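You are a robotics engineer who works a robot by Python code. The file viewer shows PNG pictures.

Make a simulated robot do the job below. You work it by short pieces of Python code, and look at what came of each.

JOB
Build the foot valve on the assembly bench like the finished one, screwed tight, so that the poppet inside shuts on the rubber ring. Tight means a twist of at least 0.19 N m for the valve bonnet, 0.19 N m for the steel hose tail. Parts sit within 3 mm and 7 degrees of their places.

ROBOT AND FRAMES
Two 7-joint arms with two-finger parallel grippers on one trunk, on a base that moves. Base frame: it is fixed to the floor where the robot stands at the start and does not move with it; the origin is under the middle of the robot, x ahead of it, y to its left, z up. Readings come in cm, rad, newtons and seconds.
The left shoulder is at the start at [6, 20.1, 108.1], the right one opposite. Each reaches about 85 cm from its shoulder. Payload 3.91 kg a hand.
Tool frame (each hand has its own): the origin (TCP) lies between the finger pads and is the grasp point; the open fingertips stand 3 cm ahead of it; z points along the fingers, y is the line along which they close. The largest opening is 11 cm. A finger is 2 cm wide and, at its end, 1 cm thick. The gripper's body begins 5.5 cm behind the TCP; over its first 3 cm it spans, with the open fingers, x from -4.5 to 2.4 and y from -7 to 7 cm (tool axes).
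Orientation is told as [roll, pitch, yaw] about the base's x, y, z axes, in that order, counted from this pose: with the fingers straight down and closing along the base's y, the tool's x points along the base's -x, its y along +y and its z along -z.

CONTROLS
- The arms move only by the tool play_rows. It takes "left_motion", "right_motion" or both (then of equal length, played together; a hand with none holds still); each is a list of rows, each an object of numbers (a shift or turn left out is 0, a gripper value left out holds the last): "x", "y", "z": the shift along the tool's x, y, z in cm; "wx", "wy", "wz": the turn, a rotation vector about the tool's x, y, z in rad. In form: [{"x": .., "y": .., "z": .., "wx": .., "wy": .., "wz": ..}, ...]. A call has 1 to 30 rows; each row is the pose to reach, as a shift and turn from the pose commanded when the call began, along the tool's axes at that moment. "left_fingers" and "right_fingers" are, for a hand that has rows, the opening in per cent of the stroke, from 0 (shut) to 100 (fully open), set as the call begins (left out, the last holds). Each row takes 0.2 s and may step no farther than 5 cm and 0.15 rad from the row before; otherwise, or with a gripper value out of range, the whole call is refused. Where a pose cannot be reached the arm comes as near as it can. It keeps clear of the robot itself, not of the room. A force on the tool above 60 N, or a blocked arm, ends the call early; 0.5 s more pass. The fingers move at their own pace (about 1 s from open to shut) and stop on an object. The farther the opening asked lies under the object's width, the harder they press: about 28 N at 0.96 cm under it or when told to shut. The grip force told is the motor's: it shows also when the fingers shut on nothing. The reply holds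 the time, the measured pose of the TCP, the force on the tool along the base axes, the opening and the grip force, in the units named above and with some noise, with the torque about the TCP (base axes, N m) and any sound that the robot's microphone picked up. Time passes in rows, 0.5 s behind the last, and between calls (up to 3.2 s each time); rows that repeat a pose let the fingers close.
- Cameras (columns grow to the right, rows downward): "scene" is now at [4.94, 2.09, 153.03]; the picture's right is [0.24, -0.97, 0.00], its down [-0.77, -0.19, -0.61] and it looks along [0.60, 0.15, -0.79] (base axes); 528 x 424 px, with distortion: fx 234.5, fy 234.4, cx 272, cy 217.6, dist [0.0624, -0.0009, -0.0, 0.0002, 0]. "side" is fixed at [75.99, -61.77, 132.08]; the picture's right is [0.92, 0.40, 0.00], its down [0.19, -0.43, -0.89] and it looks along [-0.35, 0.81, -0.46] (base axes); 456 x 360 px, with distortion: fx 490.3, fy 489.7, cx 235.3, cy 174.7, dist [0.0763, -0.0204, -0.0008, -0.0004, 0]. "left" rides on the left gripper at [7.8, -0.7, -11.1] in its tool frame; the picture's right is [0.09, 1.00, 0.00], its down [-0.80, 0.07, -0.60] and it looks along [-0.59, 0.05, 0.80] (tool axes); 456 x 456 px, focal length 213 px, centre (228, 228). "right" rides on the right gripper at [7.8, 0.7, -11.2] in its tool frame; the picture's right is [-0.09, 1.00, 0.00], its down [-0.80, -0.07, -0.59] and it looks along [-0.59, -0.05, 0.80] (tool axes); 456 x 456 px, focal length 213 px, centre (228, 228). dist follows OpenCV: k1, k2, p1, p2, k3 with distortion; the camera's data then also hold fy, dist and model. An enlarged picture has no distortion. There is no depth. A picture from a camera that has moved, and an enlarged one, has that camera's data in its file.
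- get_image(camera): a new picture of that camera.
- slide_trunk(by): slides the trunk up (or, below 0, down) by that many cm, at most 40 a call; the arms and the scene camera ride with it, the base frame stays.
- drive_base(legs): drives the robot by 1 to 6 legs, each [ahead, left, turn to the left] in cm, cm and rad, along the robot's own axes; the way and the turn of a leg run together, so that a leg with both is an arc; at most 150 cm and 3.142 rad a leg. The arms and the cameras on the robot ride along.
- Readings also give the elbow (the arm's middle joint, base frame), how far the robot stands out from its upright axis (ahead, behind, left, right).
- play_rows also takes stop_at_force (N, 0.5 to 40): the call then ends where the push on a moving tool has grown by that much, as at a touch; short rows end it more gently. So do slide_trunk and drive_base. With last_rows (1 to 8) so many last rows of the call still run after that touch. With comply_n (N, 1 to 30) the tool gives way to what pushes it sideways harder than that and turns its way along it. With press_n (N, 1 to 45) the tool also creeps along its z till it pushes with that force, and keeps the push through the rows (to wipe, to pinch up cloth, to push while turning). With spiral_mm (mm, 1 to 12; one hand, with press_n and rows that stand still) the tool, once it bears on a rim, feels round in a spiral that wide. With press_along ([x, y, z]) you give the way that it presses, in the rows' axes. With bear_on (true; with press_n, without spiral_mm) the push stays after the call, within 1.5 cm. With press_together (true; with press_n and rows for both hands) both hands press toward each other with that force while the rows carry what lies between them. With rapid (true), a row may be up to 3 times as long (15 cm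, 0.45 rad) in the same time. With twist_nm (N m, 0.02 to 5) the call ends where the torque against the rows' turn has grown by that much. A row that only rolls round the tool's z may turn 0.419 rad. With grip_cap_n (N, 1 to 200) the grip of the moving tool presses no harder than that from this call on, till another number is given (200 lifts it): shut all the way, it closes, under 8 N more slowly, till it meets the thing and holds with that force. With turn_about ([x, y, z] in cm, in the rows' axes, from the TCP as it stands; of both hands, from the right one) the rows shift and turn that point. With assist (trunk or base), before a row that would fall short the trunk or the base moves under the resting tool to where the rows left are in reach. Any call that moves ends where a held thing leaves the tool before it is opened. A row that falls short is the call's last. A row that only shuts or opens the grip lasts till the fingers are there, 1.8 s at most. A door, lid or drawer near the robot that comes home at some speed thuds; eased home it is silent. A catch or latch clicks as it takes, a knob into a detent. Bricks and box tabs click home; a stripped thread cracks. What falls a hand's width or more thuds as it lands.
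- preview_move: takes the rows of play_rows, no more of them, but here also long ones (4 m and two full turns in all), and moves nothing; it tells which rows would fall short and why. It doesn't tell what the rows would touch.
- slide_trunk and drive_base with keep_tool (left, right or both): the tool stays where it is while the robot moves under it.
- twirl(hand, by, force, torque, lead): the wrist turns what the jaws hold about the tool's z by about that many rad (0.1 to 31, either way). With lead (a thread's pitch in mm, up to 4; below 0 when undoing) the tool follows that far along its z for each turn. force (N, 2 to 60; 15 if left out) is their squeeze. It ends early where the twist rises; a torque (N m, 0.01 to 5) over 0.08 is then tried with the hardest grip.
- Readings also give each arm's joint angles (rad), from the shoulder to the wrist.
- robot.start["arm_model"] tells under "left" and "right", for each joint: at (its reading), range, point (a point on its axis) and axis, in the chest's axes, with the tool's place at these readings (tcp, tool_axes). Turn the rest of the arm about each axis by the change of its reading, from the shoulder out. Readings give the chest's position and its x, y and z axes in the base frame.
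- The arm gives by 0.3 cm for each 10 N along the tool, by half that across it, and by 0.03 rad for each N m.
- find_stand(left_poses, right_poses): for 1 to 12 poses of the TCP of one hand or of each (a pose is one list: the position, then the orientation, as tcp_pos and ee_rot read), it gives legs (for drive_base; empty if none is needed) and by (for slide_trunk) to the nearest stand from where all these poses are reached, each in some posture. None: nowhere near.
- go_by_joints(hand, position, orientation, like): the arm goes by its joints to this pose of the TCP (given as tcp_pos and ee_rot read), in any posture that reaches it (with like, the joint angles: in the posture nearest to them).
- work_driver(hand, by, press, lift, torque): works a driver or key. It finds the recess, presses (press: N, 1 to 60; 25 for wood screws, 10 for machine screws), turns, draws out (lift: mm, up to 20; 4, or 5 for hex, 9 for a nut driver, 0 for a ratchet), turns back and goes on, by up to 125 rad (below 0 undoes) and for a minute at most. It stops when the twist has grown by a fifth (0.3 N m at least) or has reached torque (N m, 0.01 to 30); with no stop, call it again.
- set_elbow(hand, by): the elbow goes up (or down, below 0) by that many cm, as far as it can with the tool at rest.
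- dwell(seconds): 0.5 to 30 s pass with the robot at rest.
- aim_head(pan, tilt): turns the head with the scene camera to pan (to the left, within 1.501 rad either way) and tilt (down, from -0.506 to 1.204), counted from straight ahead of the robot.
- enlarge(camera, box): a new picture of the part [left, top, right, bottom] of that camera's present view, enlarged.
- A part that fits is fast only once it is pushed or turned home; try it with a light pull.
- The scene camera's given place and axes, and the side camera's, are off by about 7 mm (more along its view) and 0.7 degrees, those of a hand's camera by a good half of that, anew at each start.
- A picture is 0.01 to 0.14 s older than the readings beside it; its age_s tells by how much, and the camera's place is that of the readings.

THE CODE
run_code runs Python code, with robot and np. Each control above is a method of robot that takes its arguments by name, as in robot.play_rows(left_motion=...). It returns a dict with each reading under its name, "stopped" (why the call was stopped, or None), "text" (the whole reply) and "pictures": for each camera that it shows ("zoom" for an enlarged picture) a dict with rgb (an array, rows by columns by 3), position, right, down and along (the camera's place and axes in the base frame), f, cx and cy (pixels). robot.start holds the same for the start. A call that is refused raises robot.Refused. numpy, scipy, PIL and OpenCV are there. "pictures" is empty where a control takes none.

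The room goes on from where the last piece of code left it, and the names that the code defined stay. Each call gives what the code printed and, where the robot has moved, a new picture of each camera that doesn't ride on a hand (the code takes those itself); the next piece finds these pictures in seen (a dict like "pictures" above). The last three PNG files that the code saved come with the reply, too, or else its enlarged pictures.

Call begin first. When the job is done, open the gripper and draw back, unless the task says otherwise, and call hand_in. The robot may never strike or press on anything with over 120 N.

Request:
begin()

```text
The code runs in /workdir/runs/start0.
clock: 0.0
left_tcp_pos: [34.04, 37.68, 107.44]
left_ee_rot: [-0.002, 0.003, 0.001]
left_contact_force: [0.3, 0.1, -0.9]
left_wrist_torque: [-0.04, -0.04, -0.02]
left_width: 10.99
left_gripper_force: 0.0
left_joint angles: [0.34, -0.009, 0.014, 1.874, -0.358, 1.183, -0.206]
left_elbow: [5.3, 31.8, 140.11]
right_tcp_pos: [37.77, -1.0, 116.64]
right_ee_rot: [0.0, -0.001, 0.002]
right_contact_force: [0.2, -0.6, -0.3]
right_wrist_torque: [0.01, -0.01, 0.0]
right_width: 11.01
right_gripper_force: 0.1
right_joint angles: [1.62, -0.733, 1.826, 1.527, 0.367, 1.497, 0.208]
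right_elbow: [7.29, -7.61, 139.46]
trunk travel left (down, up): [-52.5, 6.5]
robot x, y, heading: [0.01, 0.25, 0.0]
stands out: [42.2, 28.7, 44.6, 28.7]
chest position: [0.17, -0.02, 108.11]
chest axes: [[1.0, 0.0, -0.0011], [0.0, 1.0, -0.0011], [0.0011, 0.0011, 1.0]]
head pan, tilt: [0.243, 0.908]
at 0 s; pictures: scene, side
```

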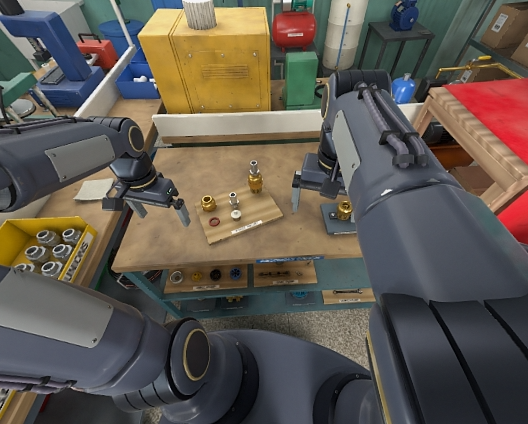

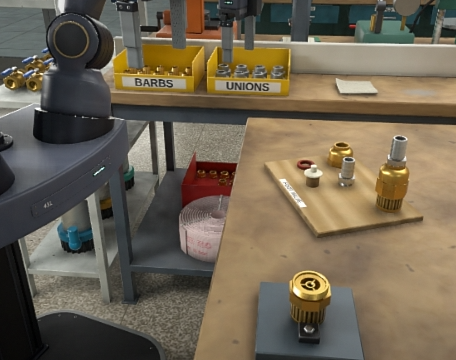

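```python
from PIL import Image
import cv2, json
print(robot.start.keys())
print(robot.start['arm_model'])
def save(p,name):
    Image.fromarray(np.asarray(p['rgb']).astype(np.uint8)).save(name)
r=robot.enlarge(camera='scene',box=[190,150,290,250]); print(r['text']); save(r['pictures']['zoom'],'a.png'); Z1=r['pictures']['zoom']
print({k:v for k,v in Z1.items() if k!='rgb'}, Z1['rgb'].shape)
r=robot.enlarge(camera='side',box=[270,120,430,240]); save(r['pictures']['zoom'],'b.png'); Z2=r['pictures']['zoom']
r=robot.enlarge(camera='side',box=[250,255,370,360]); save(r['pictures']['zoom'],'c.png'); Z3=r['pictures']['zoom']
```

```text
dict_keys(['stopped', 'text', 'clock', 'left_tcp_pos', 'left_ee_rot', 'left_contact_force', 'left_wrist_torque', 'left_width', 'left_gripper_force', 'left_joint angles', 'left_elbow', 'right_tcp_pos', 'right_ee_rot', 'right_contact_force', 'right_wrist_torque', 'right_width', 'right_gripper_force', 'right_joint angles', 'right_elbow', 'trunk travel left (down, up)', 'robot x, y, heading', 'stands out', 'chest position', 'chest axes', 'head pan, tilt', 'pictures', 'arm_model'])
{'left': {'at': [0.33999, -0.0096, 0.01379, 1.87448, -0.35814, 1.18368, -0.20525], 'range': [[-2.25147, 2.25147], [-1.46608, 2.05949], [-2.56563, 2.56563], [0.03491, 2.6529], [-2.86234, 2.86234], [-2.00713, 2.00713], [-3.00197, 3.00197]], 'point': [[5.9, 14.52, -15.07], [5.89, 20.03, 0.05], [5.78, 23.46, 9.59], [5.55, 31.48, 31.85], [14.6, 33.37, 28.09], [33.85, 37.38, 20.1], [33.85, 37.39, 13.1]], 'axis': [[-0.001, 0.3419, 0.9397], [-0.3331, 0.8859, -0.3227], [0.01, -0.3389, -0.9408], [-0.3201, 0.8902, -0.3241], [-0.907, -0.1891, 0.3764], [-0.2038, 0.979, 0.0008], [-0.0011, -0.001, 1.0]], 'slides': [False, False, False, False, False, False, False], 'tcp': [33.87, 37.4, -0.4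], 'tool_axes': [[-1.0, 0.0, -0.0011], [0.0, 1.0, 0.001], [0.0011, 0.001, -1.0]]}, 'right': {'at': [1.61984, -0.73321, 1.82579, 1.52786, 0.36722, 1.49767, 0.20717], 'range': [[-2.25147, 2.25147], [-1.46608, 2.05949], [-2.56563, 2.56563], [0.03491, 2.6529], [-2.86234, 2.86234], [-2.00713, 2.00713], [-3.00197, 3.00197]], 'point': [[5.9, -14.72, -15.11], [5.89, -20.25, 0.01], [6.21, -16.48, 9.41], [6.96, -7.68, 31.36], [16.71, -5.63, 30.67], [37.42, -1.28, 29.19], [37.44, -1.27, 22.19]], 'axis': [[0.001, 0.3439, -0.939], [0.9988, -0.046, -0.0158], [0.0318, 0.3722, 0.9276], [-0.2163, 0.9087, -0.3571], [0.9763, 0.2051, -0.0696], [-0.2055, 0.9787, 0.001], [0.0032, 0.0017, -1.0]], 'slides': [False, False, False, False, False, False, False], 'tcp': [37.49, -1.24, 8.69], 'tool_axes': [[-1.0, 0.0001, -0.0032], [0.0001, 1.0, 0.0017], [0.0032, 0.0017, -1.0]]}}
4.27 times; it has an f, cx and cy of its own
{'position': array([  4.94,   2.09, 153.03]), 'right': array([ 2.406e-01, -9.706e-01,  8.000e-04]), 'down': array([-0.7657, -0.1903, -0.6145]), 'along': array([ 0.5966,  0.1472, -0.7889]), 'f': 1000.4, 'cx': 399.0, 'cy': 286.7, 'age_s': 0.026} (425, 528, 3)
at 0 s; pictures: a.png, b.png, c.png
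```

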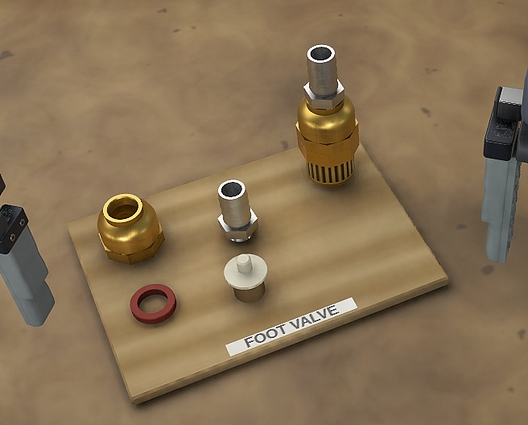

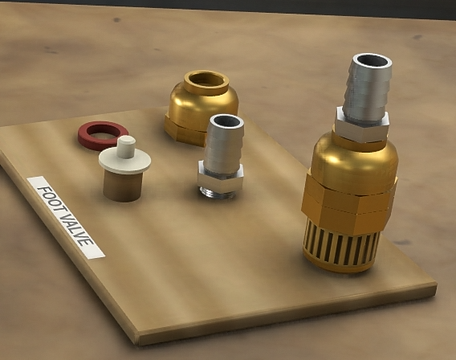

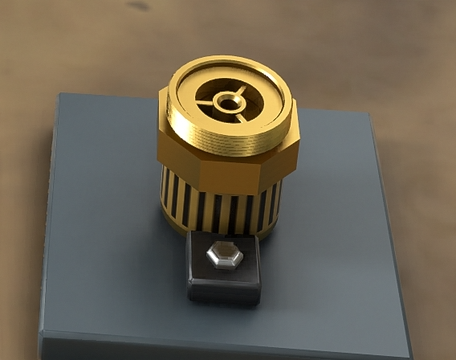

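```python
from scipy.spatial.transform import Rotation as Rot
def cam(name):
    r=robot.get_image(camera=name); return r['pictures'][name]
L0=cam('left'); R0=cam('right')
save(L0,'a.png'); save(R0,'b.png')
print({k:v for k,v in L0.items() if k!='rgb'})
print({k:v for k,v in R0.items() if k!='rgb'})
r=robot.enlarge(camera='scene',box=[310,180,380,250]); save(r['pictures']['zoom'],'c.png'); Z4=r['pictures']['zoom']
def ray(p,u,v):
    if 'dist' in p and p['dist'] is not None:
        K=np.array([[p['f'],0,p['cx']],[0,p.get('fy',p['f']),p['cy']],[0,0,1]])
        x,y=cv2.undistortPoints(np.array([[[u,v]]],float),K,np.array(p['dist'],float))[0,0]
    else:
        x=(u-p['cx'])/p['f']; y=(v-p['cy'])/p['f']
    d=np.array(p['along'])+x*np.array(p['right'])+y*np.array(p['down'])
    return np.array(p['position'],float), d/np.linalg.norm(d)
def tri(*obs):
    A=np.zeros((3,3));b=np.zeros(3);rs=[]
    for p,u,v in obs:
        o,d=ray(p,u,v);M=np.eye(3)-np.outer(d,d);A+=M;b+=M@o;rs.append((o,M))
    X=np.linalg.solve(A,b)
    return X.round(2),[round(float(np.linalg.norm(M@(X-o))),2) for o,M in rs]
def onz(p,u,v,z):
    o,d=ray(p,u,v); return (o+d*(z-o[2])/d[2]).round(2)
def proj(p,X):
    d=np.array(X,float)-np.array(p['position']); z=d@np.array(p['along'])
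    return np.stack([p['cx']+p['f']*(d@np.array(p['right']))/z, p['cy']+p['f']*(d@np.array(p['down']))/z],-1)
print('fin top',tri((Z1,321,53),(Z2,372,61)))
print('tail top',tri((Z1,232,188),(Z2,226,121)))
print('bonnet top',tri((Z1,123,208),(Z2,206,78)))
print('poppet top',tri((Z1,244,258),(Z2,126,139)))
print('ring',tri((Z1,153,301),(Z2,103,131)))
print('corner',tri((Z1,448,279),(Z2,436,285)))
print('corner',tri((Z1,132,399),(Z2,-30,125)))
```

```text
{'position': array([ 26.4 ,  36.76, 118.67]), 'right': array([-8.830e-02,  9.961e-01, -1.000e-04]), 'down': array([0.801 , 0.0711, 0.5945]), 'along': array([ 0.5921,  0.0524, -0.8042]), 'f': 213.1, 'cx': 228.0, 'cy': 228.0, 'age_s': 0.036}
{'position': array([ 29.88,  -0.34, 127.68]), 'right': array([ 0.0873,  0.9962, -0.0018]), 'down': array([ 0.8003, -0.0691,  0.5955]), 'along': array([ 0.5932, -0.0534, -0.8033]), 'f': 213.1, 'cx': 228.0, 'cy': 228.0, 'age_s': 0.033}
fin top (array([70.69, 25.28, 96.67]), [0.23, 0.23])
tail top (array([61.16, 31.24, 87.95]), [0.21, 0.21])
bonnet top (array([57.66, 40.48, 86.79]), [0.07, 0.07])
poppet top (array([54.76, 28.04, 86.66]), [0.17, 0.17])
ring (array([51.02, 35.62, 83.06]), [0.08, 0.08])
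corner (array([71.04, 14.81, 80.96]), [8.09, 8.09])
corner (array([41.06, 33.24, 82.91]), [0.38, 0.38])
at 0 s; pictures: a.png, b.png, c.png
```

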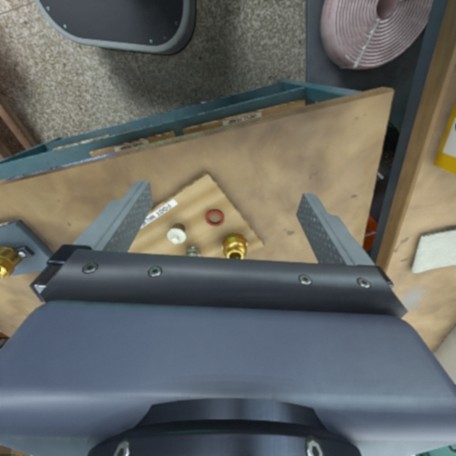

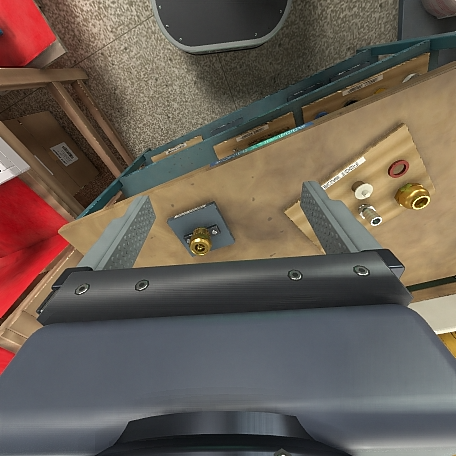

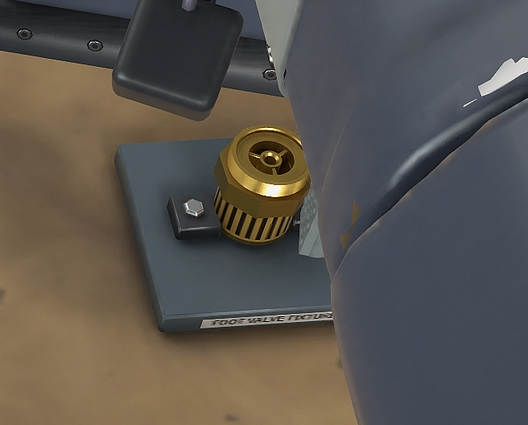

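```python
print('body guide',tri((Z4,271,157),(Z3,229,102)))
print('body guide',tri((Z4,271,157),(Z3,229,102),(R0,199,246)))
print('ring',tri((Z1,153,301),(Z2,103,131),(R0,399,168),(L0,215,216)))
print('corner',tri((Z1,448,279),(Z2,137,338)))
print('corner',tri((Z1,132,399),(L0,208,174)))
print('bolt',tri((Z4,193,208),(R0,216,229)))
S0=robot.start['pictures']['scene']; D0=robot.start['pictures']['side']
for uv in [(112,269),(158,150),(370,256),(312,143)]:
    print(uv,onz(S0,*uv,81.5))
r=robot.enlarge(camera='right',box=[160,190,245,275]); save(r['pictures']['zoom'],'a.png'); Z5=r['pictures']['zoom']
r=robot.enlarge(camera='right',box=[340,145,440,245]); save(r['pictures']['zoom'],'b.png'); Z6=r['pictures']['zoom']
r=robot.enlarge(camera='side',box=[290,130,370,200]); save(r['pictures']['zoom'],'c.png'); Z7=r['pictures']['zoom']
```

```text
body guide (array([ 64.84, -10.51,  88.75]), [0.28, 0.28])
body guide (array([ 64.57, -10.48,  88.45]), [0.65, 0.04, 0.67])
ring (array([50.76, 35.95, 82.43]), [0.65, 0.36, 0.62, 0.47])
corner (array([60.55, 11.15, 81.75]), [0.21, 0.21])
corner (array([42.24, 34.4 , 81.01]), [0.15, 0.15])
bolt (array([50.56, -4.48, 99.8 ]), [0.31, 0.31])
(112, 269) [26.25 60.37 81.5 ]
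(158, 150) [86.14 79.3  81.5 ]
(370, 256) [ 51.02 -20.8   81.5 ]
(312, 143) [110.66   7.27  81.5 ]
at 0 s; pictures: a.png, b.png, c.png
```

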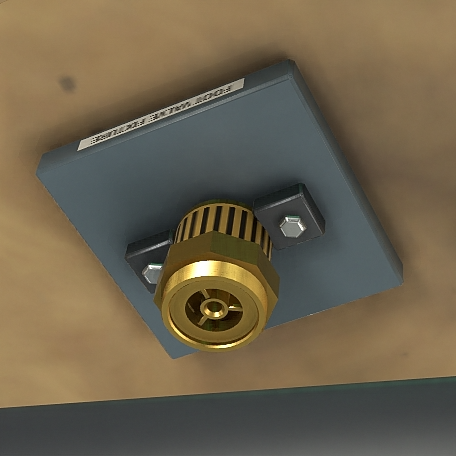

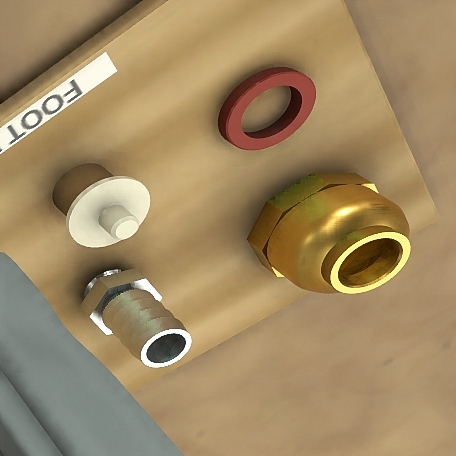

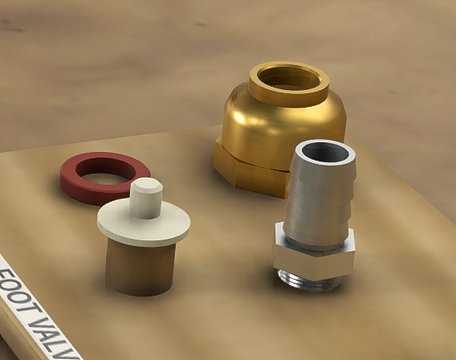

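```python
th=0.296; n_=np.array([np.cos(th),np.sin(th),0]); t_=np.array([-np.sin(th),np.cos(th),0])
def nt(X): return np.array([X@n_,X@t_,X[2]]).round(1)
for uv in [(112,269),(158,150),(370,256),(312,143),(127,210),(90,285),(20,425)]:
    print(uv,nt(onz(S0,*uv,81.)))
print('bench corner',[nt(tri((S0,112,269),(D0,247,118))[0])],tri((S0,112,269),(D0,247,118)))
for uv in [(112,103),(240,108),(0,105)]:
    print('side bench',uv,nt(onz(D0,*uv,81.)))
for z in (10,20,30):
    print('base front',z,onz(R0,215,52,z),onz(L0,110,50,z),onz(L0,178,50,z))
print(tri((L0,178,50),(R0,262,38)))
r=robot.aim_head(pan=0.9,tilt=1.1); print(r['text'])
```

```text
(112, 269) [43.  50.4 81. ]
(158, 150) [106.2  51.1  81. ]
(370, 256) [ 43. -35.  81.]
(312, 143) [108.7 -25.5  81. ]
(127, 210) [68.1 53.8 81. ]
(90, 285) [38.  54.9 81. ]
(20, 425) [ 7.  55.4 81. ]
bench corner [array([42.9, 50.3, 81.2])] (array([26.37, 60.67, 81.19]), [0.04, 0.04])
side bench (112, 103) [ 0.3 58.6 81. ]
side bench (240, 108) [40. 59. 81.]
side bench (0, 105) [-31.8  52.3  81. ]
base front 10 [23.24 -5.53 10.  ] [24.05 -9.91 10.  ] [21.7  16.65 10.  ]
base front 20 [23.8  -5.09 20.  ] [24.27 -5.61 20.  ] [22.13 18.5  20.  ]
base front 30 [24.37 -4.65 30.  ] [24.49 -1.32 30.  ] [22.57 20.35 30.  ]
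(array([20.69, 15.32,  3.3 ]), [0.73, 0.73])
clock: 1.4
left_tcp_pos: [34.08, 37.67, 107.44]
left_ee_rot: [-0.002, 0.003, 0.001]
left_contact_force: [0.0, -0.5, -0.1]
left_wrist_torque: [0.01, 0.01, 0.0]
left_width: 10.99
left_gripper_force: 0.0
left_joint angles: [0.34, -0.007, 0.014, 1.873, -0.358, 1.185, -0.206]
left_elbow: [5.77, 31.65, 139.86]
right_tcp_pos: [37.78, -1.01, 116.62]
right_ee_rot: [-0.002, 0.0, 0.002]
right_contact_force: [-0.1, -0.4, -0.1]
right_wrist_torque: [-0.02, 0.03, -0.03]
right_width: 11.01
right_gripper_force: 0.1
right_joint angles: [1.621, -0.733, 1.826, 1.527, 0.367, 1.499, 0.206]
right_elbow: [7.29, -7.61, 139.46]
trunk travel left (down, up): [-52.5, 6.5]
robot x, y, heading: [0.01, 0.25, 0.0]
stands out: [42.2, 28.7, 44.6, 28.7]
chest position: [0.17, -0.01, 108.11]
chest axes: [[1.0, 0.0, -0.001], [0.0, 1.0, -0.0011], [0.001, 0.0011, 1.0]]
head pan, tilt: [0.902, 1.101]
at 1 s; pictures: scene, side
```

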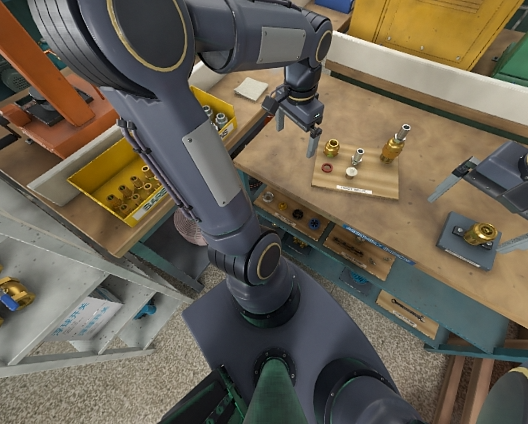

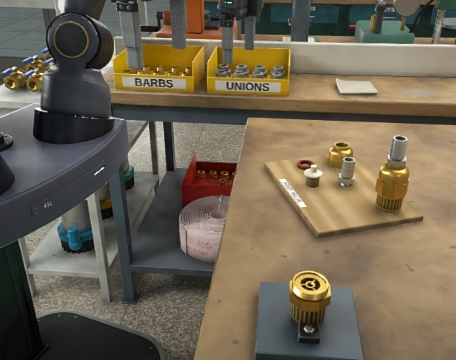

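```python
r=robot.drive_base(legs=[[0,0,0.296],[10,12,0]]); print(r['text'])
r=robot.aim_head(pan=-0.1,tilt=0.95); print(r['text'])
```

```text
clock: 4.2
left_tcp_pos: [27.77, 60.38, 107.37]
left_ee_rot: [-0.004, 0.003, 0.296]
left_contact_force: [0.6, 0.2, -1.0]
left_wrist_torque: [-0.01, 0.0, 0.03]
left_width: 10.99
left_gripper_force: 0.0
left_joint angles: [0.34, -0.009, 0.014, 1.873, -0.358, 1.185, -0.206]
left_elbow: [2.23, 46.47, 139.71]
right_tcp_pos: [42.54, 24.5, 116.59]
right_ee_rot: [-0.004, 0.0, 0.295]
right_contact_force: [-0.3, -0.2, 0.7]
right_wrist_torque: [0.02, -0.02, -0.01]
right_width: 11.01
right_gripper_force: 0.1
right_joint angles: [1.621, -0.735, 1.826, 1.525, 0.367, 1.499, 0.208]
right_elbow: [14.99, 9.27, 139.34]
trunk travel left (down, up): [-52.5, 6.5]
robot x, y, heading: [6.1, 14.63, 0.296]
stands out: [42.3, 28.7, 44.7, 28.7]
chest position: [6.26, 14.76, 108.09]
chest axes: [[0.9567, 0.2911, -0.0014], [-0.2911, 0.9567, -0.0014], [0.0009, 0.0017, 1.0]]
head pan, tilt: [0.902, 1.101]
clock: 5.8
left_tcp_pos: [27.64, 60.35, 107.53]
left_ee_rot: [-0.002, 0.001, 0.296]
left_contact_force: [0.0, -0.1, 1.5]
left_wrist_torque: [-0.01, 0.0, 0.0]
left_width: 10.99
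left_gripper_force: 0.2
left_joint angles: [0.34, -0.009, 0.014, 1.874, -0.358, 1.185, -0.206]
left_elbow: [2.36, 46.46, 139.99]
right_tcp_pos: [42.56, 24.55, 116.73]
right_ee_rot: [-0.004, 0.0, 0.295]
right_contact_force: [0.4, 0.5, 0.7]
right_wrist_torque: [0.01, 0.0, 0.01]
right_width: 11.01
right_gripper_force: 0.0
right_joint angles: [1.621, -0.735, 1.826, 1.527, 0.367, 1.499, 0.208]
right_elbow: [14.99, 9.27, 139.34]
trunk travel left (down, up): [-52.5, 6.5]
robot x, y, heading: [6.1, 14.61, 0.296]
stands out: [42.2, 28.7, 44.6, 28.7]
chest position: [6.14, 14.81, 107.99]
chest axes: [[0.9567, 0.2911, -0.0011], [-0.2911, 0.9567, -0.001], [0.0007, 0.0013, 1.0]]
head pan, tilt: [-0.098, 0.951]
at 6 s; pictures: scene, side
```

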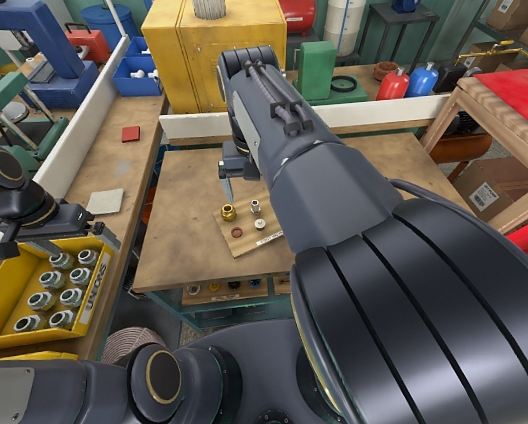

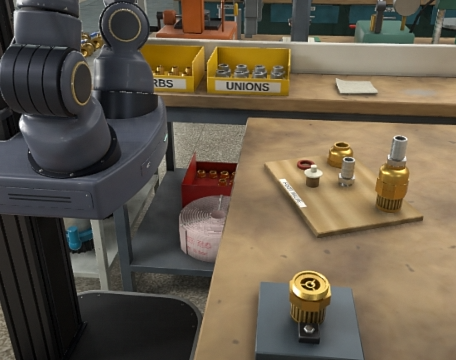

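```python
Rb=np.diag([-1.,1,-1])
def Rof(e): return Rot.from_euler('xyz',e).as_matrix()@Rb
def eof(R): return Rot.from_matrix(R@Rb.T).as_euler('xyz')
def Ry(yaw): return Rof([0,0,yaw])
def rd(n=1):
    rs=[robot.get_image(camera='side') for _ in range(n)]
    return rs
rr=robot.get_image(camera='right'); print(rr.keys()); print(rr['text'])
rr=robot.enlarge(camera='right',box=[100,50,300,250]); print(rr.keys()); print(rr['text'])
rr=robot.dwell(seconds=0.5); print(rr.keys())
```

```text
dict_keys(['stopped', 'text', 'taken', 'pictures'])
taken
dict_keys(['stopped', 'text', '2.28 times; it has an f, cx and cy of its own', 'pictures'])
2.28 times; it has an f, cx and cy of its own
dict_keys(['stopped', 'text', 'clock', 'left_tcp_pos', 'left_ee_rot', 'left_contact_force', 'left_mean force', 'left_wrist_torque', 'left_width', 'left_gripper_force', 'left_joint angles', 'left_elbow', 'right_tcp_pos', 'right_ee_rot', 'right_contact_force', 'right_mean force', 'right_wrist_torque', 'right_width', 'right_gripper_force', 'right_joint angles', 'right_elbow', 'trunk travel left (down, up)', 'robot x, y, heading', 'stands out', 'chest position', 'chest axes', 'head pan, tilt', 'pictures'])
at 6 s; pictures: scene, side, 017_zoom.png
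```

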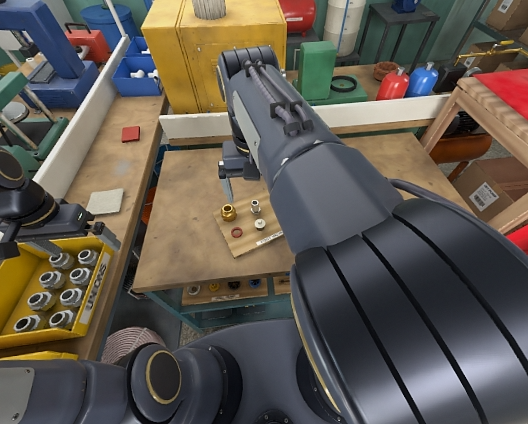

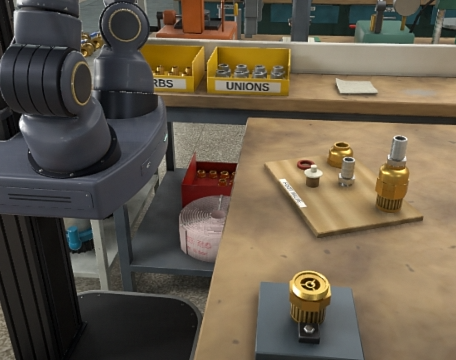

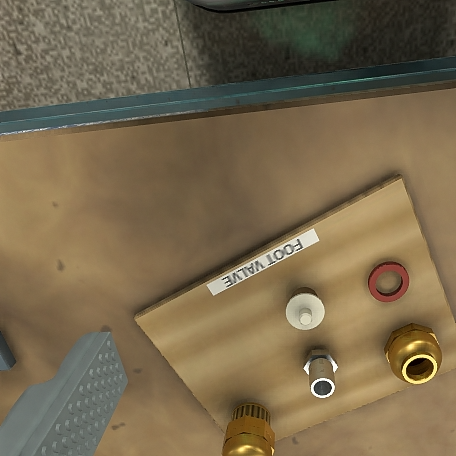

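```python
def pose(hand='right',n=1):
    P=[];Rs=[]
    for i in range(n):
        r=robot.dwell(seconds=0.5); P.append(r[hand+'_tcp_pos']); Rs.append(Rof(r[hand+'_ee_rot']))
    return np.mean(P,0), Rot.from_matrix(np.array(Rs)).mean().as_matrix()
def brief(r,hand='right'):
    print('stop:',r['stopped'],'| pos',r[hand+'_tcp_pos'],'rot',r[hand+'_ee_rot'],'F',r[hand+'_contact_force'],r.get(hand+'_mean force'),'T',r[hand+'_wrist_torque'],'w',r[hand+'_width'],'g',r[hand+'_gripper_force'])
    extra=[l for l in r['text'].split('\n') if not any(l.startswith(k) for k in ('clock','left_','right_','trunk','robot x','stands','chest','head'))]
    if extra: print('   ',extra)
def mkrows(p0,R0,p1,R1,step=2.5,astep=0.1,hold=0,smooth=True):
    d=R0.T@(np.array(p1,float)-p0); w=Rot.from_matrix(R0.T@R1).as_rotvec()
    n=int(max(1,np.ceil(np.linalg.norm(d)/step),np.ceil(np.linalg.norm(w)/astep)))
    n=min(n,30-hold)
    s=np.arange(1,n+1)/n
    if smooth and n>=3: s=0.6*s+0.4*(1-np.cos(np.pi*s))/2
    s=list(s)+[1.]*hold
    return [dict(x=float(d[0]*a),y=float(d[1]*a),z=float(d[2]*a),wx=float(w[0]*a),wy=float(w[1]*a),wz=float(w[2]*a)) for a in s]
def move(p1,R1=None,hand='right',fingers=None,step=2.5,astep=0.1,hold=1,n=1,quiet=False,**kw):
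    p0,R0=pose(hand,n)
    if R1 is None: R1=R0
    a={hand+'_motion':mkrows(p0,R0,p1,R1,step,astep,hold)}
    if fingers is not None: a[hand+'_fingers']=fingers
    r=robot.play_rows(**a,**kw)
    if not quiet: brief(r,hand)
    return r
def prev(p1,R1,hand='right'):
    p0,R0=pose(hand)
    r=robot.preview_move(**{hand+'_motion':mkrows(p0,R0,p1,R1)}); print(r['text'])
def zoom(camera,X,half,name=None,p=None):
    if p is None: p=cam(camera)
    u,v=proj(p,X); H,W=p['rgb'].shape[:2]
    hx=half*W/H
    u=min(max(u,hx),W-hx); v=min(max(v,half),H-half)
    z=robot.enlarge(camera=camera,box=[int(round(u-hx)),int(round(v-half)),int(round(u+hx)),int(round(v+half))])['pictures']['zoom']
    if name: save(z,name)
    return z
RING=np.array([50.8,35.8,82.6]); POP=np.array([54.7,28.1,86.3]); BON=np.array([57.6,40.5,86.6]); TAIL=np.array([61.1,31.2,87.8]); BODY=np.array([64.6,-10.5,88.4]); FIN=np.array([70.7,25.3,96.6])
prev([51,35,100],Ry(0.296))
r=move([51,35,100],Ry(0.296)); print(r['right_joint angles'],r['right_elbow'])
p=cam('right'); save(p,'a.png')
z=zoom('right',RING,40,'b.png',p); z=zoom('right',POP,40,'c.png',p)
```

```text
every row is in reach
stop: None | pos [50.99, 34.89, 100.05] rot [-0.004, 0.0, 0.295] F [0.4, -1.7, 0.0] None T [0.02, -0.01, -0.02] w 11.01 g 0.1
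    ["right joints allow a turn about the tool's z of: [2.967, -3.316]"]
[2.014, -1.162, 2.1, 1.304, 0.635, 1.255, 0.161] [24.11, 21.69, 130.06]
at 10 s; pictures: scene, side, a.png, b.png, c.png
```

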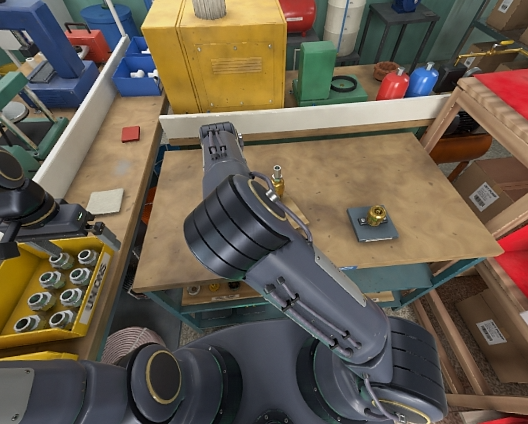

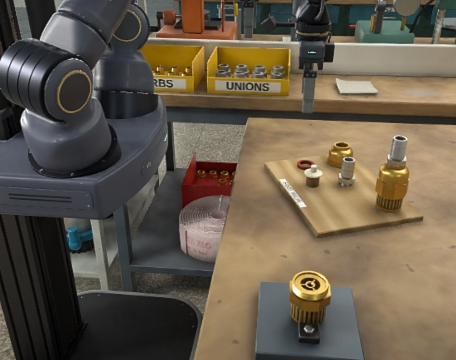

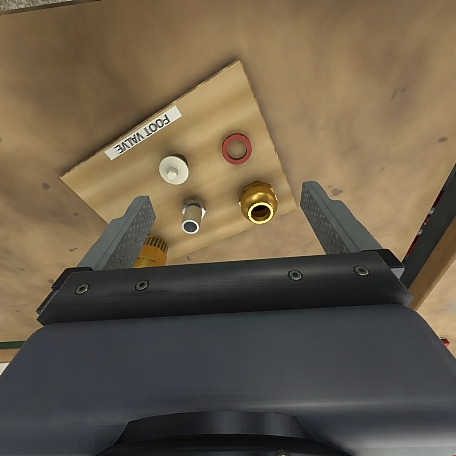

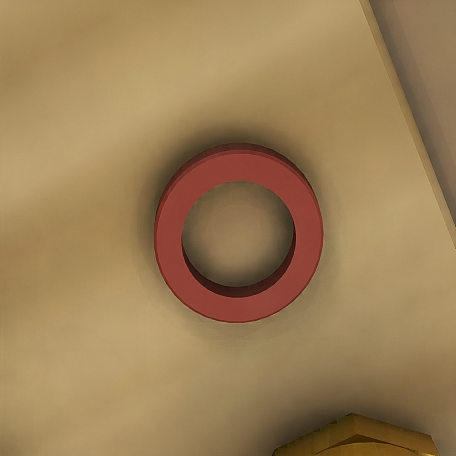

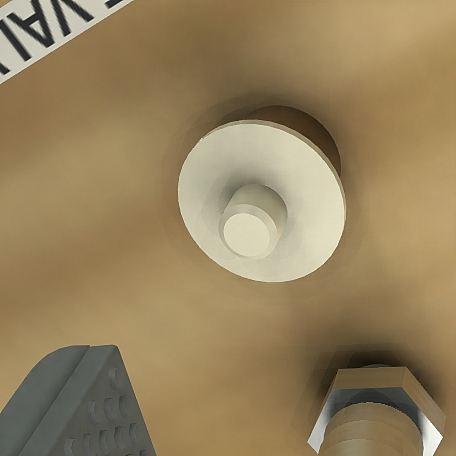

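```python
VIEWS=[]
def grab(targets,half=38,n=3,hand='right'):
    P,R=pose(hand,n); p=cam(hand); zs={}
    for k,X in targets.items():
        u,v=proj(p,X)
        if 20<u<436 and 15<v<245:
            dist=np.linalg.norm(X-p['position'])
            h=max(half,int(213*3.6/dist)+4)
            zs[k]=zoom(hand,X,h,None,p)
    V=dict(P=P,R=R,full=p,zs=zs,hand=hand); VIEWS.append(V); return V
def mosaic(ims,name,cols=4,size=342):
    rows=(len(ims)+cols-1)//cols
    M=np.zeros((rows*size,cols*size,3),np.uint8)
    for i,im in enumerate(ims):
        if isinstance(im,dict): im=im['rgb']
        im=np.asarray(im).astype(np.uint8); h,w=im.shape[:2]; s=size/max(h,w)
        im=cv2.resize(im,(int(w*s),int(h*s)),interpolation=cv2.INTER_AREA if s<1 else cv2.INTER_CUBIC)
        M[(i//cols)*size:(i//cols)*size+im.shape[0],(i%cols)*size:(i%cols)*size+im.shape[1]]=im
    Image.fromarray(M).save(name)
TG=dict(ring=RING,pop=POP,bon=BON,tail=TAIL)
grab(TG)
for dy,pos in [(1.4,[53,34,100]),(2.8,[53,34,100]),(0.7,[53,34,104]),(-1.4,[53,34,100]),(-2.7,[53,34,100]),(-0.7,[52,35,98])]:
    r=move(pos,Ry(0.296+dy),astep=0.12); 
    if r['stopped']: break
    grab(TG)
mosaic([z for V in VIEWS for z in V['zs'].values()],'a.png',cols=8,size=190)
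mosaic([V['full'] for V in VIEWS],'b.png',cols=4,size=300)
print([list(V['zs']) for V in VIEWS])
```

```text
stop: None | pos [52.97, 34.16, 100.05] rot [0.006, -0.002, 1.697] F [0.3, 0.0, -0.2] None T [-0.02, 0.03, 0.03] w 11.01 g 0.1
    ["right joints allow a turn about the tool's z of: [4.363, -1.92]"]
stop: None | pos [52.93, 33.88, 99.94] rot [-0.001, 0.004, 3.101] F [0.5, 0.4, -1.1] None T [0.03, 0.01, -0.01] w 11.01 g 0.1
    ["right joints allow a turn about the tool's z of: [5.76, -0.524]"]
stop: None | pos [52.91, 33.94, 104.02] rot [0.001, -0.004, 0.998] F [-0.2, 1.0, -0.5] None T [0.04, 0.01, -0.04] w 11.01 g 0.0
    ["right joints allow a turn about the tool's z of: [3.665, -2.618]"]
stop: None | pos [53.02, 34.07, 100.1] rot [0.001, -0.001, -1.11] F [-0.1, 0.2, 0.2] None T [0.01, 0.0, 0.01] w 11.01 g 0.0
    ["right joints allow a turn about the tool's z of: [1.571, -3.316]"]
stop: None | pos [53.09, 34.02, 99.93] rot [0.005, 0.0, -2.407] F [-0.4, 0.1, 0.1] None T [0.01, 0.0, 0.03] w 11.01 g 0.0
    ["right joints allow a turn about the tool's z of: [0.349, -3.84]"]
stop: None | pos [51.98, 34.84, 97.95] rot [-0.001, 0.002, -0.399] F [0.2, 0.7, 0.4] None T [-0.02, 0.01, -0.02] w 11.01 g 0.0
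    ["right joints allow a turn about the tool's z of: [2.269, -4.014]"]
[['ring', 'pop', 'bon', 'tail'], ['ring', 'pop', 'bon', 'tail'], ['ring', 'pop', 'bon', 'tail'], ['ring', 'pop', 'bon', 'tail'], ['ring', 'pop', 'bon', 'tail'], ['ring', 'pop', 'bon', 'tail'], ['ring', 'pop', 'bon', 'tail']]
at 44 s; pictures: scene, side, a.png, b.png
```

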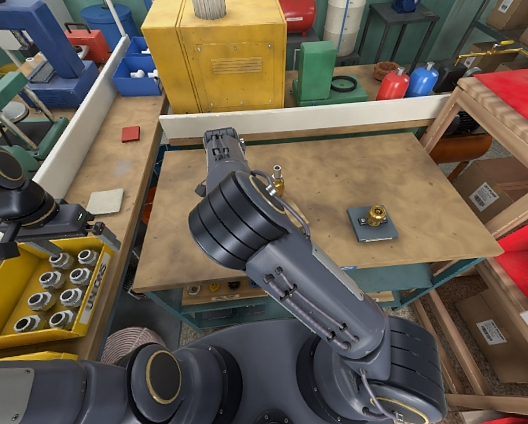

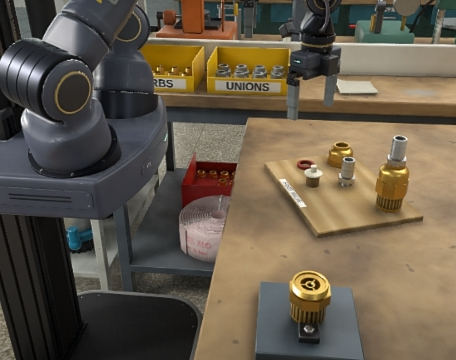

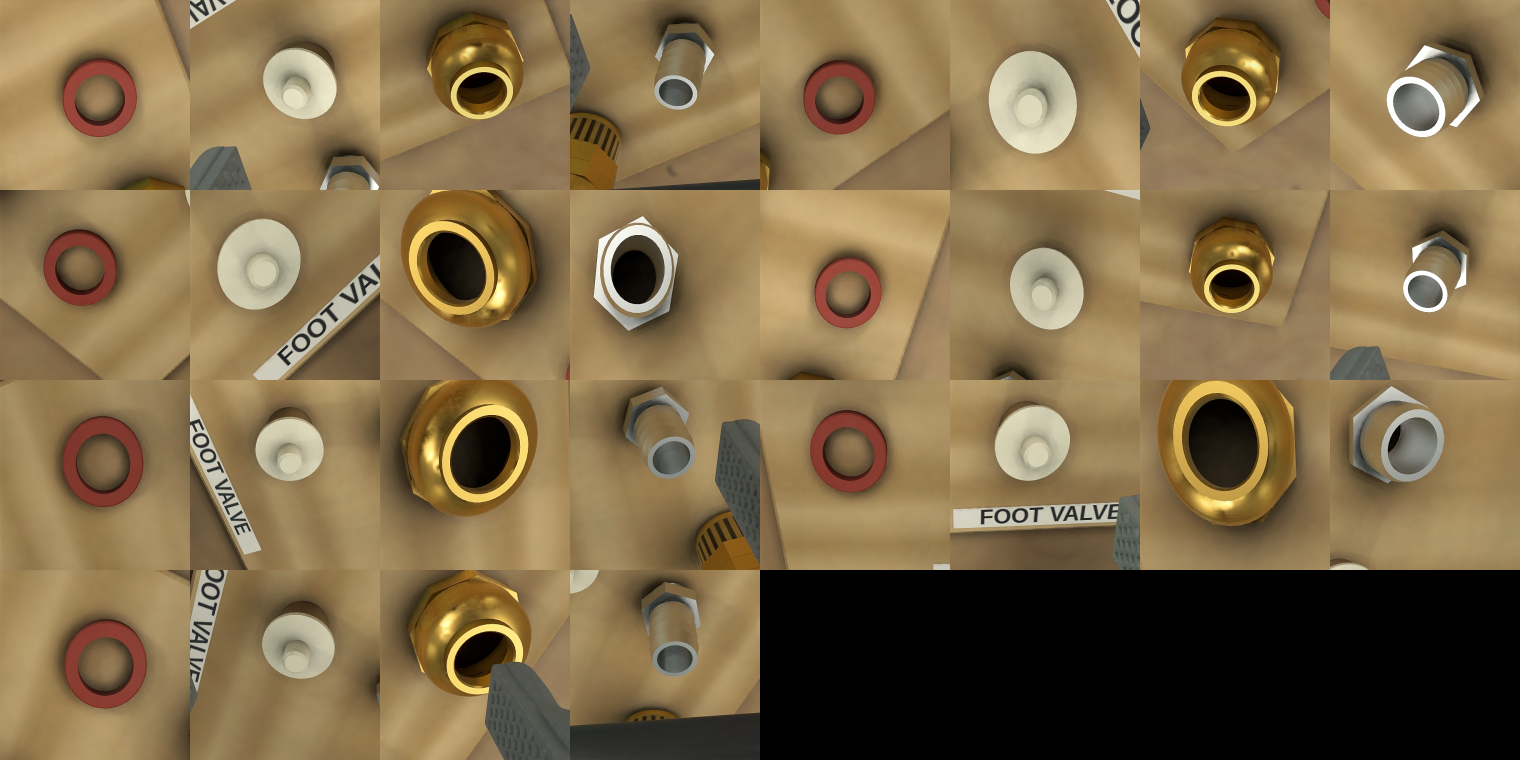

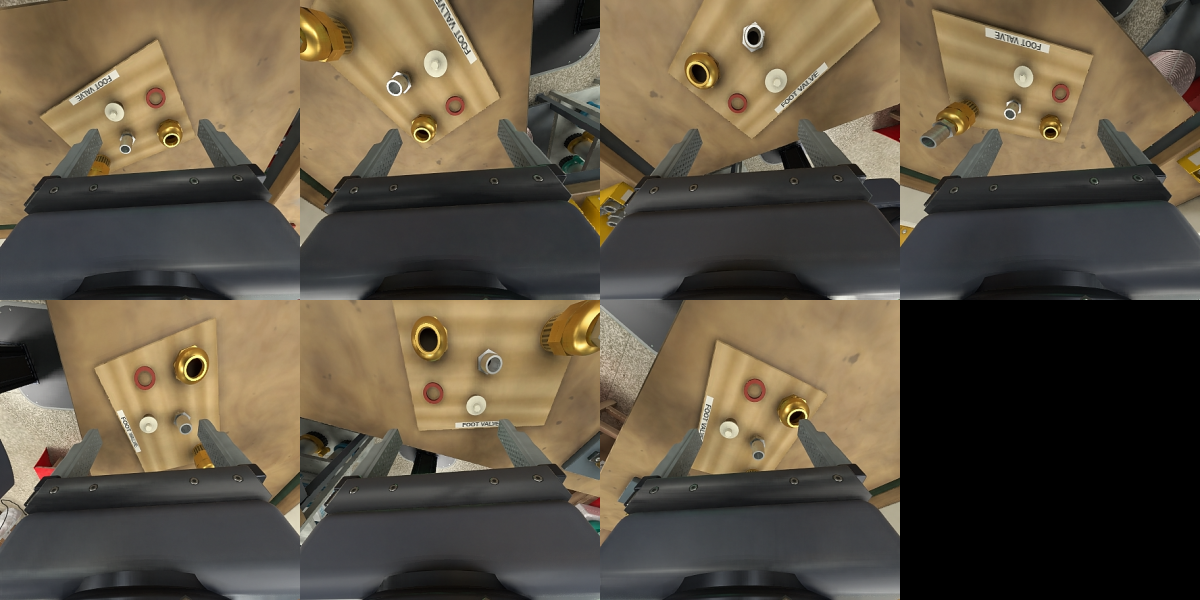

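```python
from scipy.optimize import least_squares
from scipy.ndimage import map_coordinates, gaussian_filter
# nominal mount
Ts=[];Rs=[]
for V in VIEWS:
    p=V['full']; Rc=np.stack([p['right'],p['down'],p['along']],1)
    Ts.append(V['R'].T@(p['position']-V['P'])); Rs.append(V['R'].T@Rc)
print(np.round(Ts,2))
T0=np.mean(Ts,0); RC0=Rot.from_matrix(np.array(Rs)).mean().as_matrix(); print(T0,RC0)
def campose(P,R,m): return P+R@(T0+m[:3]), R@RC0@Rot.from_rotvec(m[3:6]).as_matrix()
def pj(z,C,Rc,X):
    d=(np.asarray(X)-C)@Rc
    return np.stack([z['cx']+z['f']*d[...,0]/d[...,2], z['cy']+z['f']*d[...,1]/d[...,2]],-1)
picks=[[(100,98),(294,97),(482,93),(676,93)],[(839,99),(1029,108),(1224,98),(1416,109)],[(80,269),(263,271),(453,265),(637,264)],[(848,294),(1043,297),(1232,288),(1425,291)],[(103,463),(290,462),(485,453),(671,457)],[(849,453),(1036,455),(1221,439),(1412,445)],[(105,666),(295,662),(485,660),(675,659)]]
keys=['ring','pop','bon','tail']
def res(x):
    out=[]
    for V,pk in zip(VIEWS,picks):
        C,Rc=campose(V['P'],V['R'],x[:6])
        for j,k in enumerate(keys):
            uv=(np.array(pk[j])%190+0.5)*2.4
            out+=list(pj(V['zs'][k],C,Rc,x[6+3*j:9+3*j])-uv)
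    out+=list(x[:3]/0.4*2)+list(x[3:6]/0.008*2)
    return np.array(out)
x0=np.r_[np.zeros(6),RING,POP,BON,TAIL]
s=least_squares(res,x0); print(s.x[:6].round(4)); print(s.x[6:].reshape(-1,3).round(2)); print(np.std(s.fun), s.fun.round(1))
X1=s.x.copy()
```

```text
[[  8.08   0.63 -11.12]
 [  7.97   0.83 -11.07]
 [  7.69   0.79 -11.21]
 [  7.84   0.68 -11.11]
 [  7.64   0.61 -11.08]
 [  7.69   0.78 -11.03]
 [  7.84   0.7  -11.21]]
[  7.82164285   0.71922767 -11.11740248] [[-8.77049481e-02 -8.01004932e-01 -5.92198397e-01]
 [ 9.96146494e-01 -7.04813933e-02 -5.21970898e-02]
 [ 7.11582982e-05 -5.94494299e-01  8.04099821e-01]]
[-0.3581  0.0775 -0.2947 -0.002   0.0062 -0.005 ]
[[51.45 36.38 83.34]
 [55.13 29.05 86.98]
 [57.98 41.2  86.9 ]
 [61.37 32.17 88.29]]
3.286616073043045 [ -0.9   0.7   0.5  -1.8  -1.   -2.7  -1.   -2.    0.9  -4.5   1.2  -4.3
  -2.8  -6.7  -3.7 -11.8  -2.6   2.1  -3.    3.8  -7.    3.1  -4.8   9.
  -1.1  -0.    0.2   0.9  -3.3  -1.1   1.    1.7   3.    1.6   3.6   1.7
   4.    2.3   6.3   0.3  -1.2   2.1   1.1  -0.8   0.2   4.3   0.2  -2.1
   2.8  -1.9   2.2   1.2   4.   -2.5   3.1   3.4  -1.8   0.4  -1.5  -0.5
   1.5  -1.3]
at 44 s; pictures: none, as the robot has not moved
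```

```python
A=[];B=[]
for i in range(10):
    r=robot.dwell(seconds=0.5); A.append(list(r['right_tcp_pos'])+list(r['right_ee_rot']))
    p=cam('right'); B.append(list(p['position'])+list(p['along']))
print(np.array(A)); print(np.array(B))
for V in VIEWS:
    print([list(z['position']) for z in V['zs'].values()][:2],V['full']['position'],(V['P']+V['R']@T0).round(2), [z['f'] for z in V['zs'].values()])
```

```text
[[ 5.198e+01  3.483e+01  9.794e+01  0.000e+00  4.000e-03 -4.000e-01]
 [ 5.198e+01  3.483e+01  9.794e+01  0.000e+00  4.000e-03 -4.000e-01]
 [ 5.198e+01  3.483e+01  9.794e+01  0.000e+00  4.000e-03 -4.000e-01]
 [ 5.198e+01  3.483e+01  9.794e+01  0.000e+00  4.000e-03 -4.000e-01]
 [ 5.198e+01  3.483e+01  9.794e+01  0.000e+00  4.000e-03 -4.000e-01]
 [ 5.198e+01  3.483e+01  9.794e+01  0.000e+00  4.000e-03 -4.000e-01]
 [ 5.198e+01  3.483e+01  9.794e+01  0.000e+00  4.000e-03 -4.000e-01]
 [ 5.198e+01  3.483e+01  9.794e+01  0.000e+00  4.000e-03 -4.000e-01]
 [ 5.198e+01  3.483e+01  9.794e+01  0.000e+00  4.000e-03 -4.000e-01]
 [ 5.198e+01  3.483e+01  9.794e+01  0.000e+00  4.000e-03 -4.000e-01]]
[[ 45.07    38.51   109.18     0.5229  -0.2797  -0.8052]
 [ 45.07    38.51   109.18     0.5229  -0.2797  -0.8052]
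 [ 45.07    38.51   109.18     0.5229  -0.2797  -0.8052]
 [ 45.07    38.51   109.18     0.5229  -0.2797  -0.8052]
 [ 45.07    38.51   109.18     0.5229  -0.2797  -0.8052]
 [ 45.07    38.51   109.18     0.5229  -0.2797  -0.8052]
 [ 45.07    38.51   109.18     0.5229  -0.2797  -0.8052]
 [ 45.07    38.51   109.18     0.5229  -0.2797  -0.8052]
 [ 45.07    38.51   109.18     0.5229  -0.2797  -0.8052]
 [ 45.07    38.51   109.18     0.5229  -0.2797  -0.8052]]
[[np.float64(43.06), np.float64(33.2), np.float64(111.16)], [np.float64(43.06), np.float64(33.2), np.float64(111.16)]] [ 43.06  33.2  111.16] [ 43.28  33.36 111.16] [1278.8, 1278.8, 1278.8, 1278.8]
[[np.float64(53.19), np.float64(26.12), np.float64(111.12)], [np.float64(53.19), np.float64(26.12), np.float64(111.12)]] [ 53.19  26.12 111.12] [ 53.28  26.29 111.17] [1278.8, 1278.8, 1278.8, 1278.8]
[[np.float64(60.52), np.float64(32.75), np.float64(111.17)], [np.float64(60.52), np.float64(32.75), np.float64(111.17)]] [ 60.52  32.75 111.17] [ 60.66  32.82 111.08] [1278.8, 1278.8, 1278.8, 1278.8]
[[np.float64(48.08), np.float64(27.67), np.float64(115.09)], [np.float64(48.08), np.float64(27.67), np.float64(115.09)]] [ 48.08  27.67 115.09] [ 48.06  27.71 115.1 ] [1278.8, 1278.8, 1278.8, 1278.8]
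[[np.float64(50.17), np.float64(41.17), np.float64(111.18)], [np.float64(50.17), np.float64(41.17), np.float64(111.18)]] [ 50.17  41.17 111.18] [ 50.18  41.38 111.22] [1278.8, 1278.8, 1278.8, 1278.8]
[[np.float64(59.25), np.float64(38.64), np.float64(110.96)], [np.float64(59.25), np.float64(38.64), np.float64(110.96)]] [ 59.25  38.64 110.96] [ 59.31  38.78 111.05] [1278.8, 1278.8, 1278.8, 1278.8]
[[np.float64(45.07), np.float64(38.51), np.float64(109.18)], [np.float64(45.07), np.float64(38.51), np.float64(109.18)]] [ 45.07  38.51 109.18] [ 45.1   38.52 109.09] [1278.8, 1278.8, 1278.8, 1278.8]
at 49 s; pictures: scene, side
```

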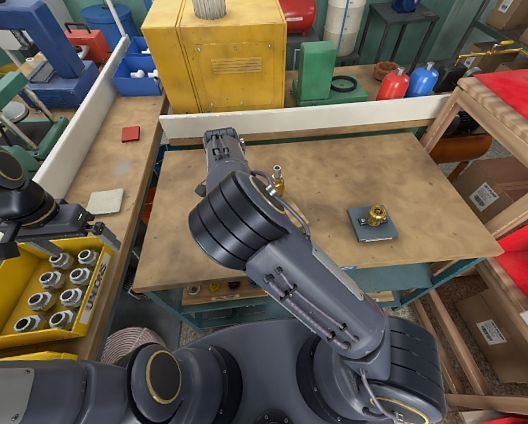

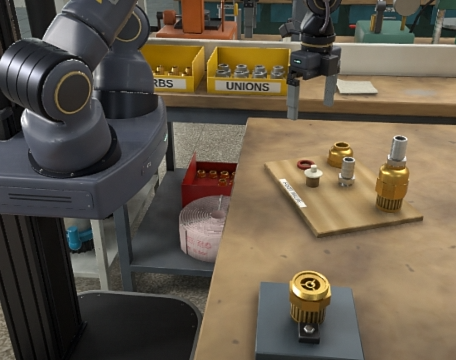

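```python
def campose2(z,m):
    Rc=np.stack([z['right'],z['down'],z['along']],1); U,_,Vt=np.linalg.svd(Rc); Rc=U@Vt
    Rt=Rc@RC0.T
    return np.array(z['position'])+Rt@m[:3], Rc@Rot.from_rotvec(m[3:6]).as_matrix()
def res2(x):
    out=[]
    for V,pk in zip(VIEWS,picks):
        C,Rc=campose2(V['full'],x[:6])
        for j,k in enumerate(keys):
            uv=(np.array(pk[j])%190+0.5)*2.4
            out+=list(pj(V['zs'][k],C,Rc,x[6+3*j:9+3*j])-uv)
    out+=list(x[:3]/0.4*2)+list(x[3:6]/0.008*2)
    return np.array(out)
s=least_squares(res2,x0); print(s.x[:6].round(4)); print(s.x[6:].reshape(-1,3).round(2)); print(np.std(s.fun), s.fun.round(1))
X2=s.x.copy()
for V in VIEWS:
    p=V['full']; Rc=np.stack([p['right'],p['down'],p['along']],1)
    print(eof(Rc@RC0.T).round(4), eof(V['R']).round(4), (p['position']-Rc@RC0.T@T0).round(2), V['P'])
```

```text
[-0.0263  0.2858 -0.1963 -0.0058 -0.0043  0.0051]
[[51.38 36.32 82.45]
 [55.06 28.71 86.15]
 [58.17 41.2  86.14]
 [61.54 31.85 87.5 ]]
2.784006252478873 [-3.7  7.5 -1.   4.5 -3.9  3.  -2.   2.5  1.  -1.1 -0.3  0.5 -2.3 -2.
 -4.3 -5.3  1.6 -0.3  1.3  1.5 -1.6  1.8 -0.1  7.3  1.6 -1.3  0.7 -1.7
 -1.  -0.1  1.6  1.4  2.8 -0.8  2.3  0.1  5.4  0.9  5.9 -0.6 -1.9  0.8
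  0.9 -0.3 -1.3  2.3  1.4 -2.1 -1.2 -5.4 -0.4 -4.8 -1.6 -6.4 -0.3 -3.8
 -0.1  1.4 -1.  -1.5 -1.1  1.3]
[-6.000e-04 -2.000e-04  2.956e-01] [-0.004  0.     0.295] [ 50.76  34.79 100.04] [ 50.99        34.9        100.04333333]
[ 5.6000e-03 -1.1000e-03  1.6928e+00] [ 0.006 -0.002  1.695] [ 52.89  33.98 100.01] [ 52.96  34.15 100.06]
[-1.4000e-03  5.5000e-03  3.0994e+00] [-1.000e-03  4.000e-03  3.099e+00] [ 52.8   33.81 100.01] [52.92 33.88 99.93]
[ 1.0e-04 -1.8e-03  1.0e+00] [ 1.000e-03 -4.000e-03  1.001e+00] [ 52.92  33.88 103.99] [ 52.9   33.95 104.01]
[-6.0000e-04  1.1000e-03 -1.1075e+00] [ 0.000e+00  1.000e-03 -1.109e+00] [ 53.01  33.86 100.05] [ 53.02        34.07       100.09666667]
[ 5.0000e-03 -1.0000e-03 -2.4021e+00] [ 5.0000e-03  1.3000e-03 -2.4043e+00] [53.02 33.85 99.85] [53.08333333 34.02       99.92      ]
[-0.0011  0.0019 -0.4016] [ 0.     0.004 -0.4  ] [51.96 34.79 98.05] [51.98 34.83 97.94]
at 49 s; pictures: none, as the robot has not moved
```

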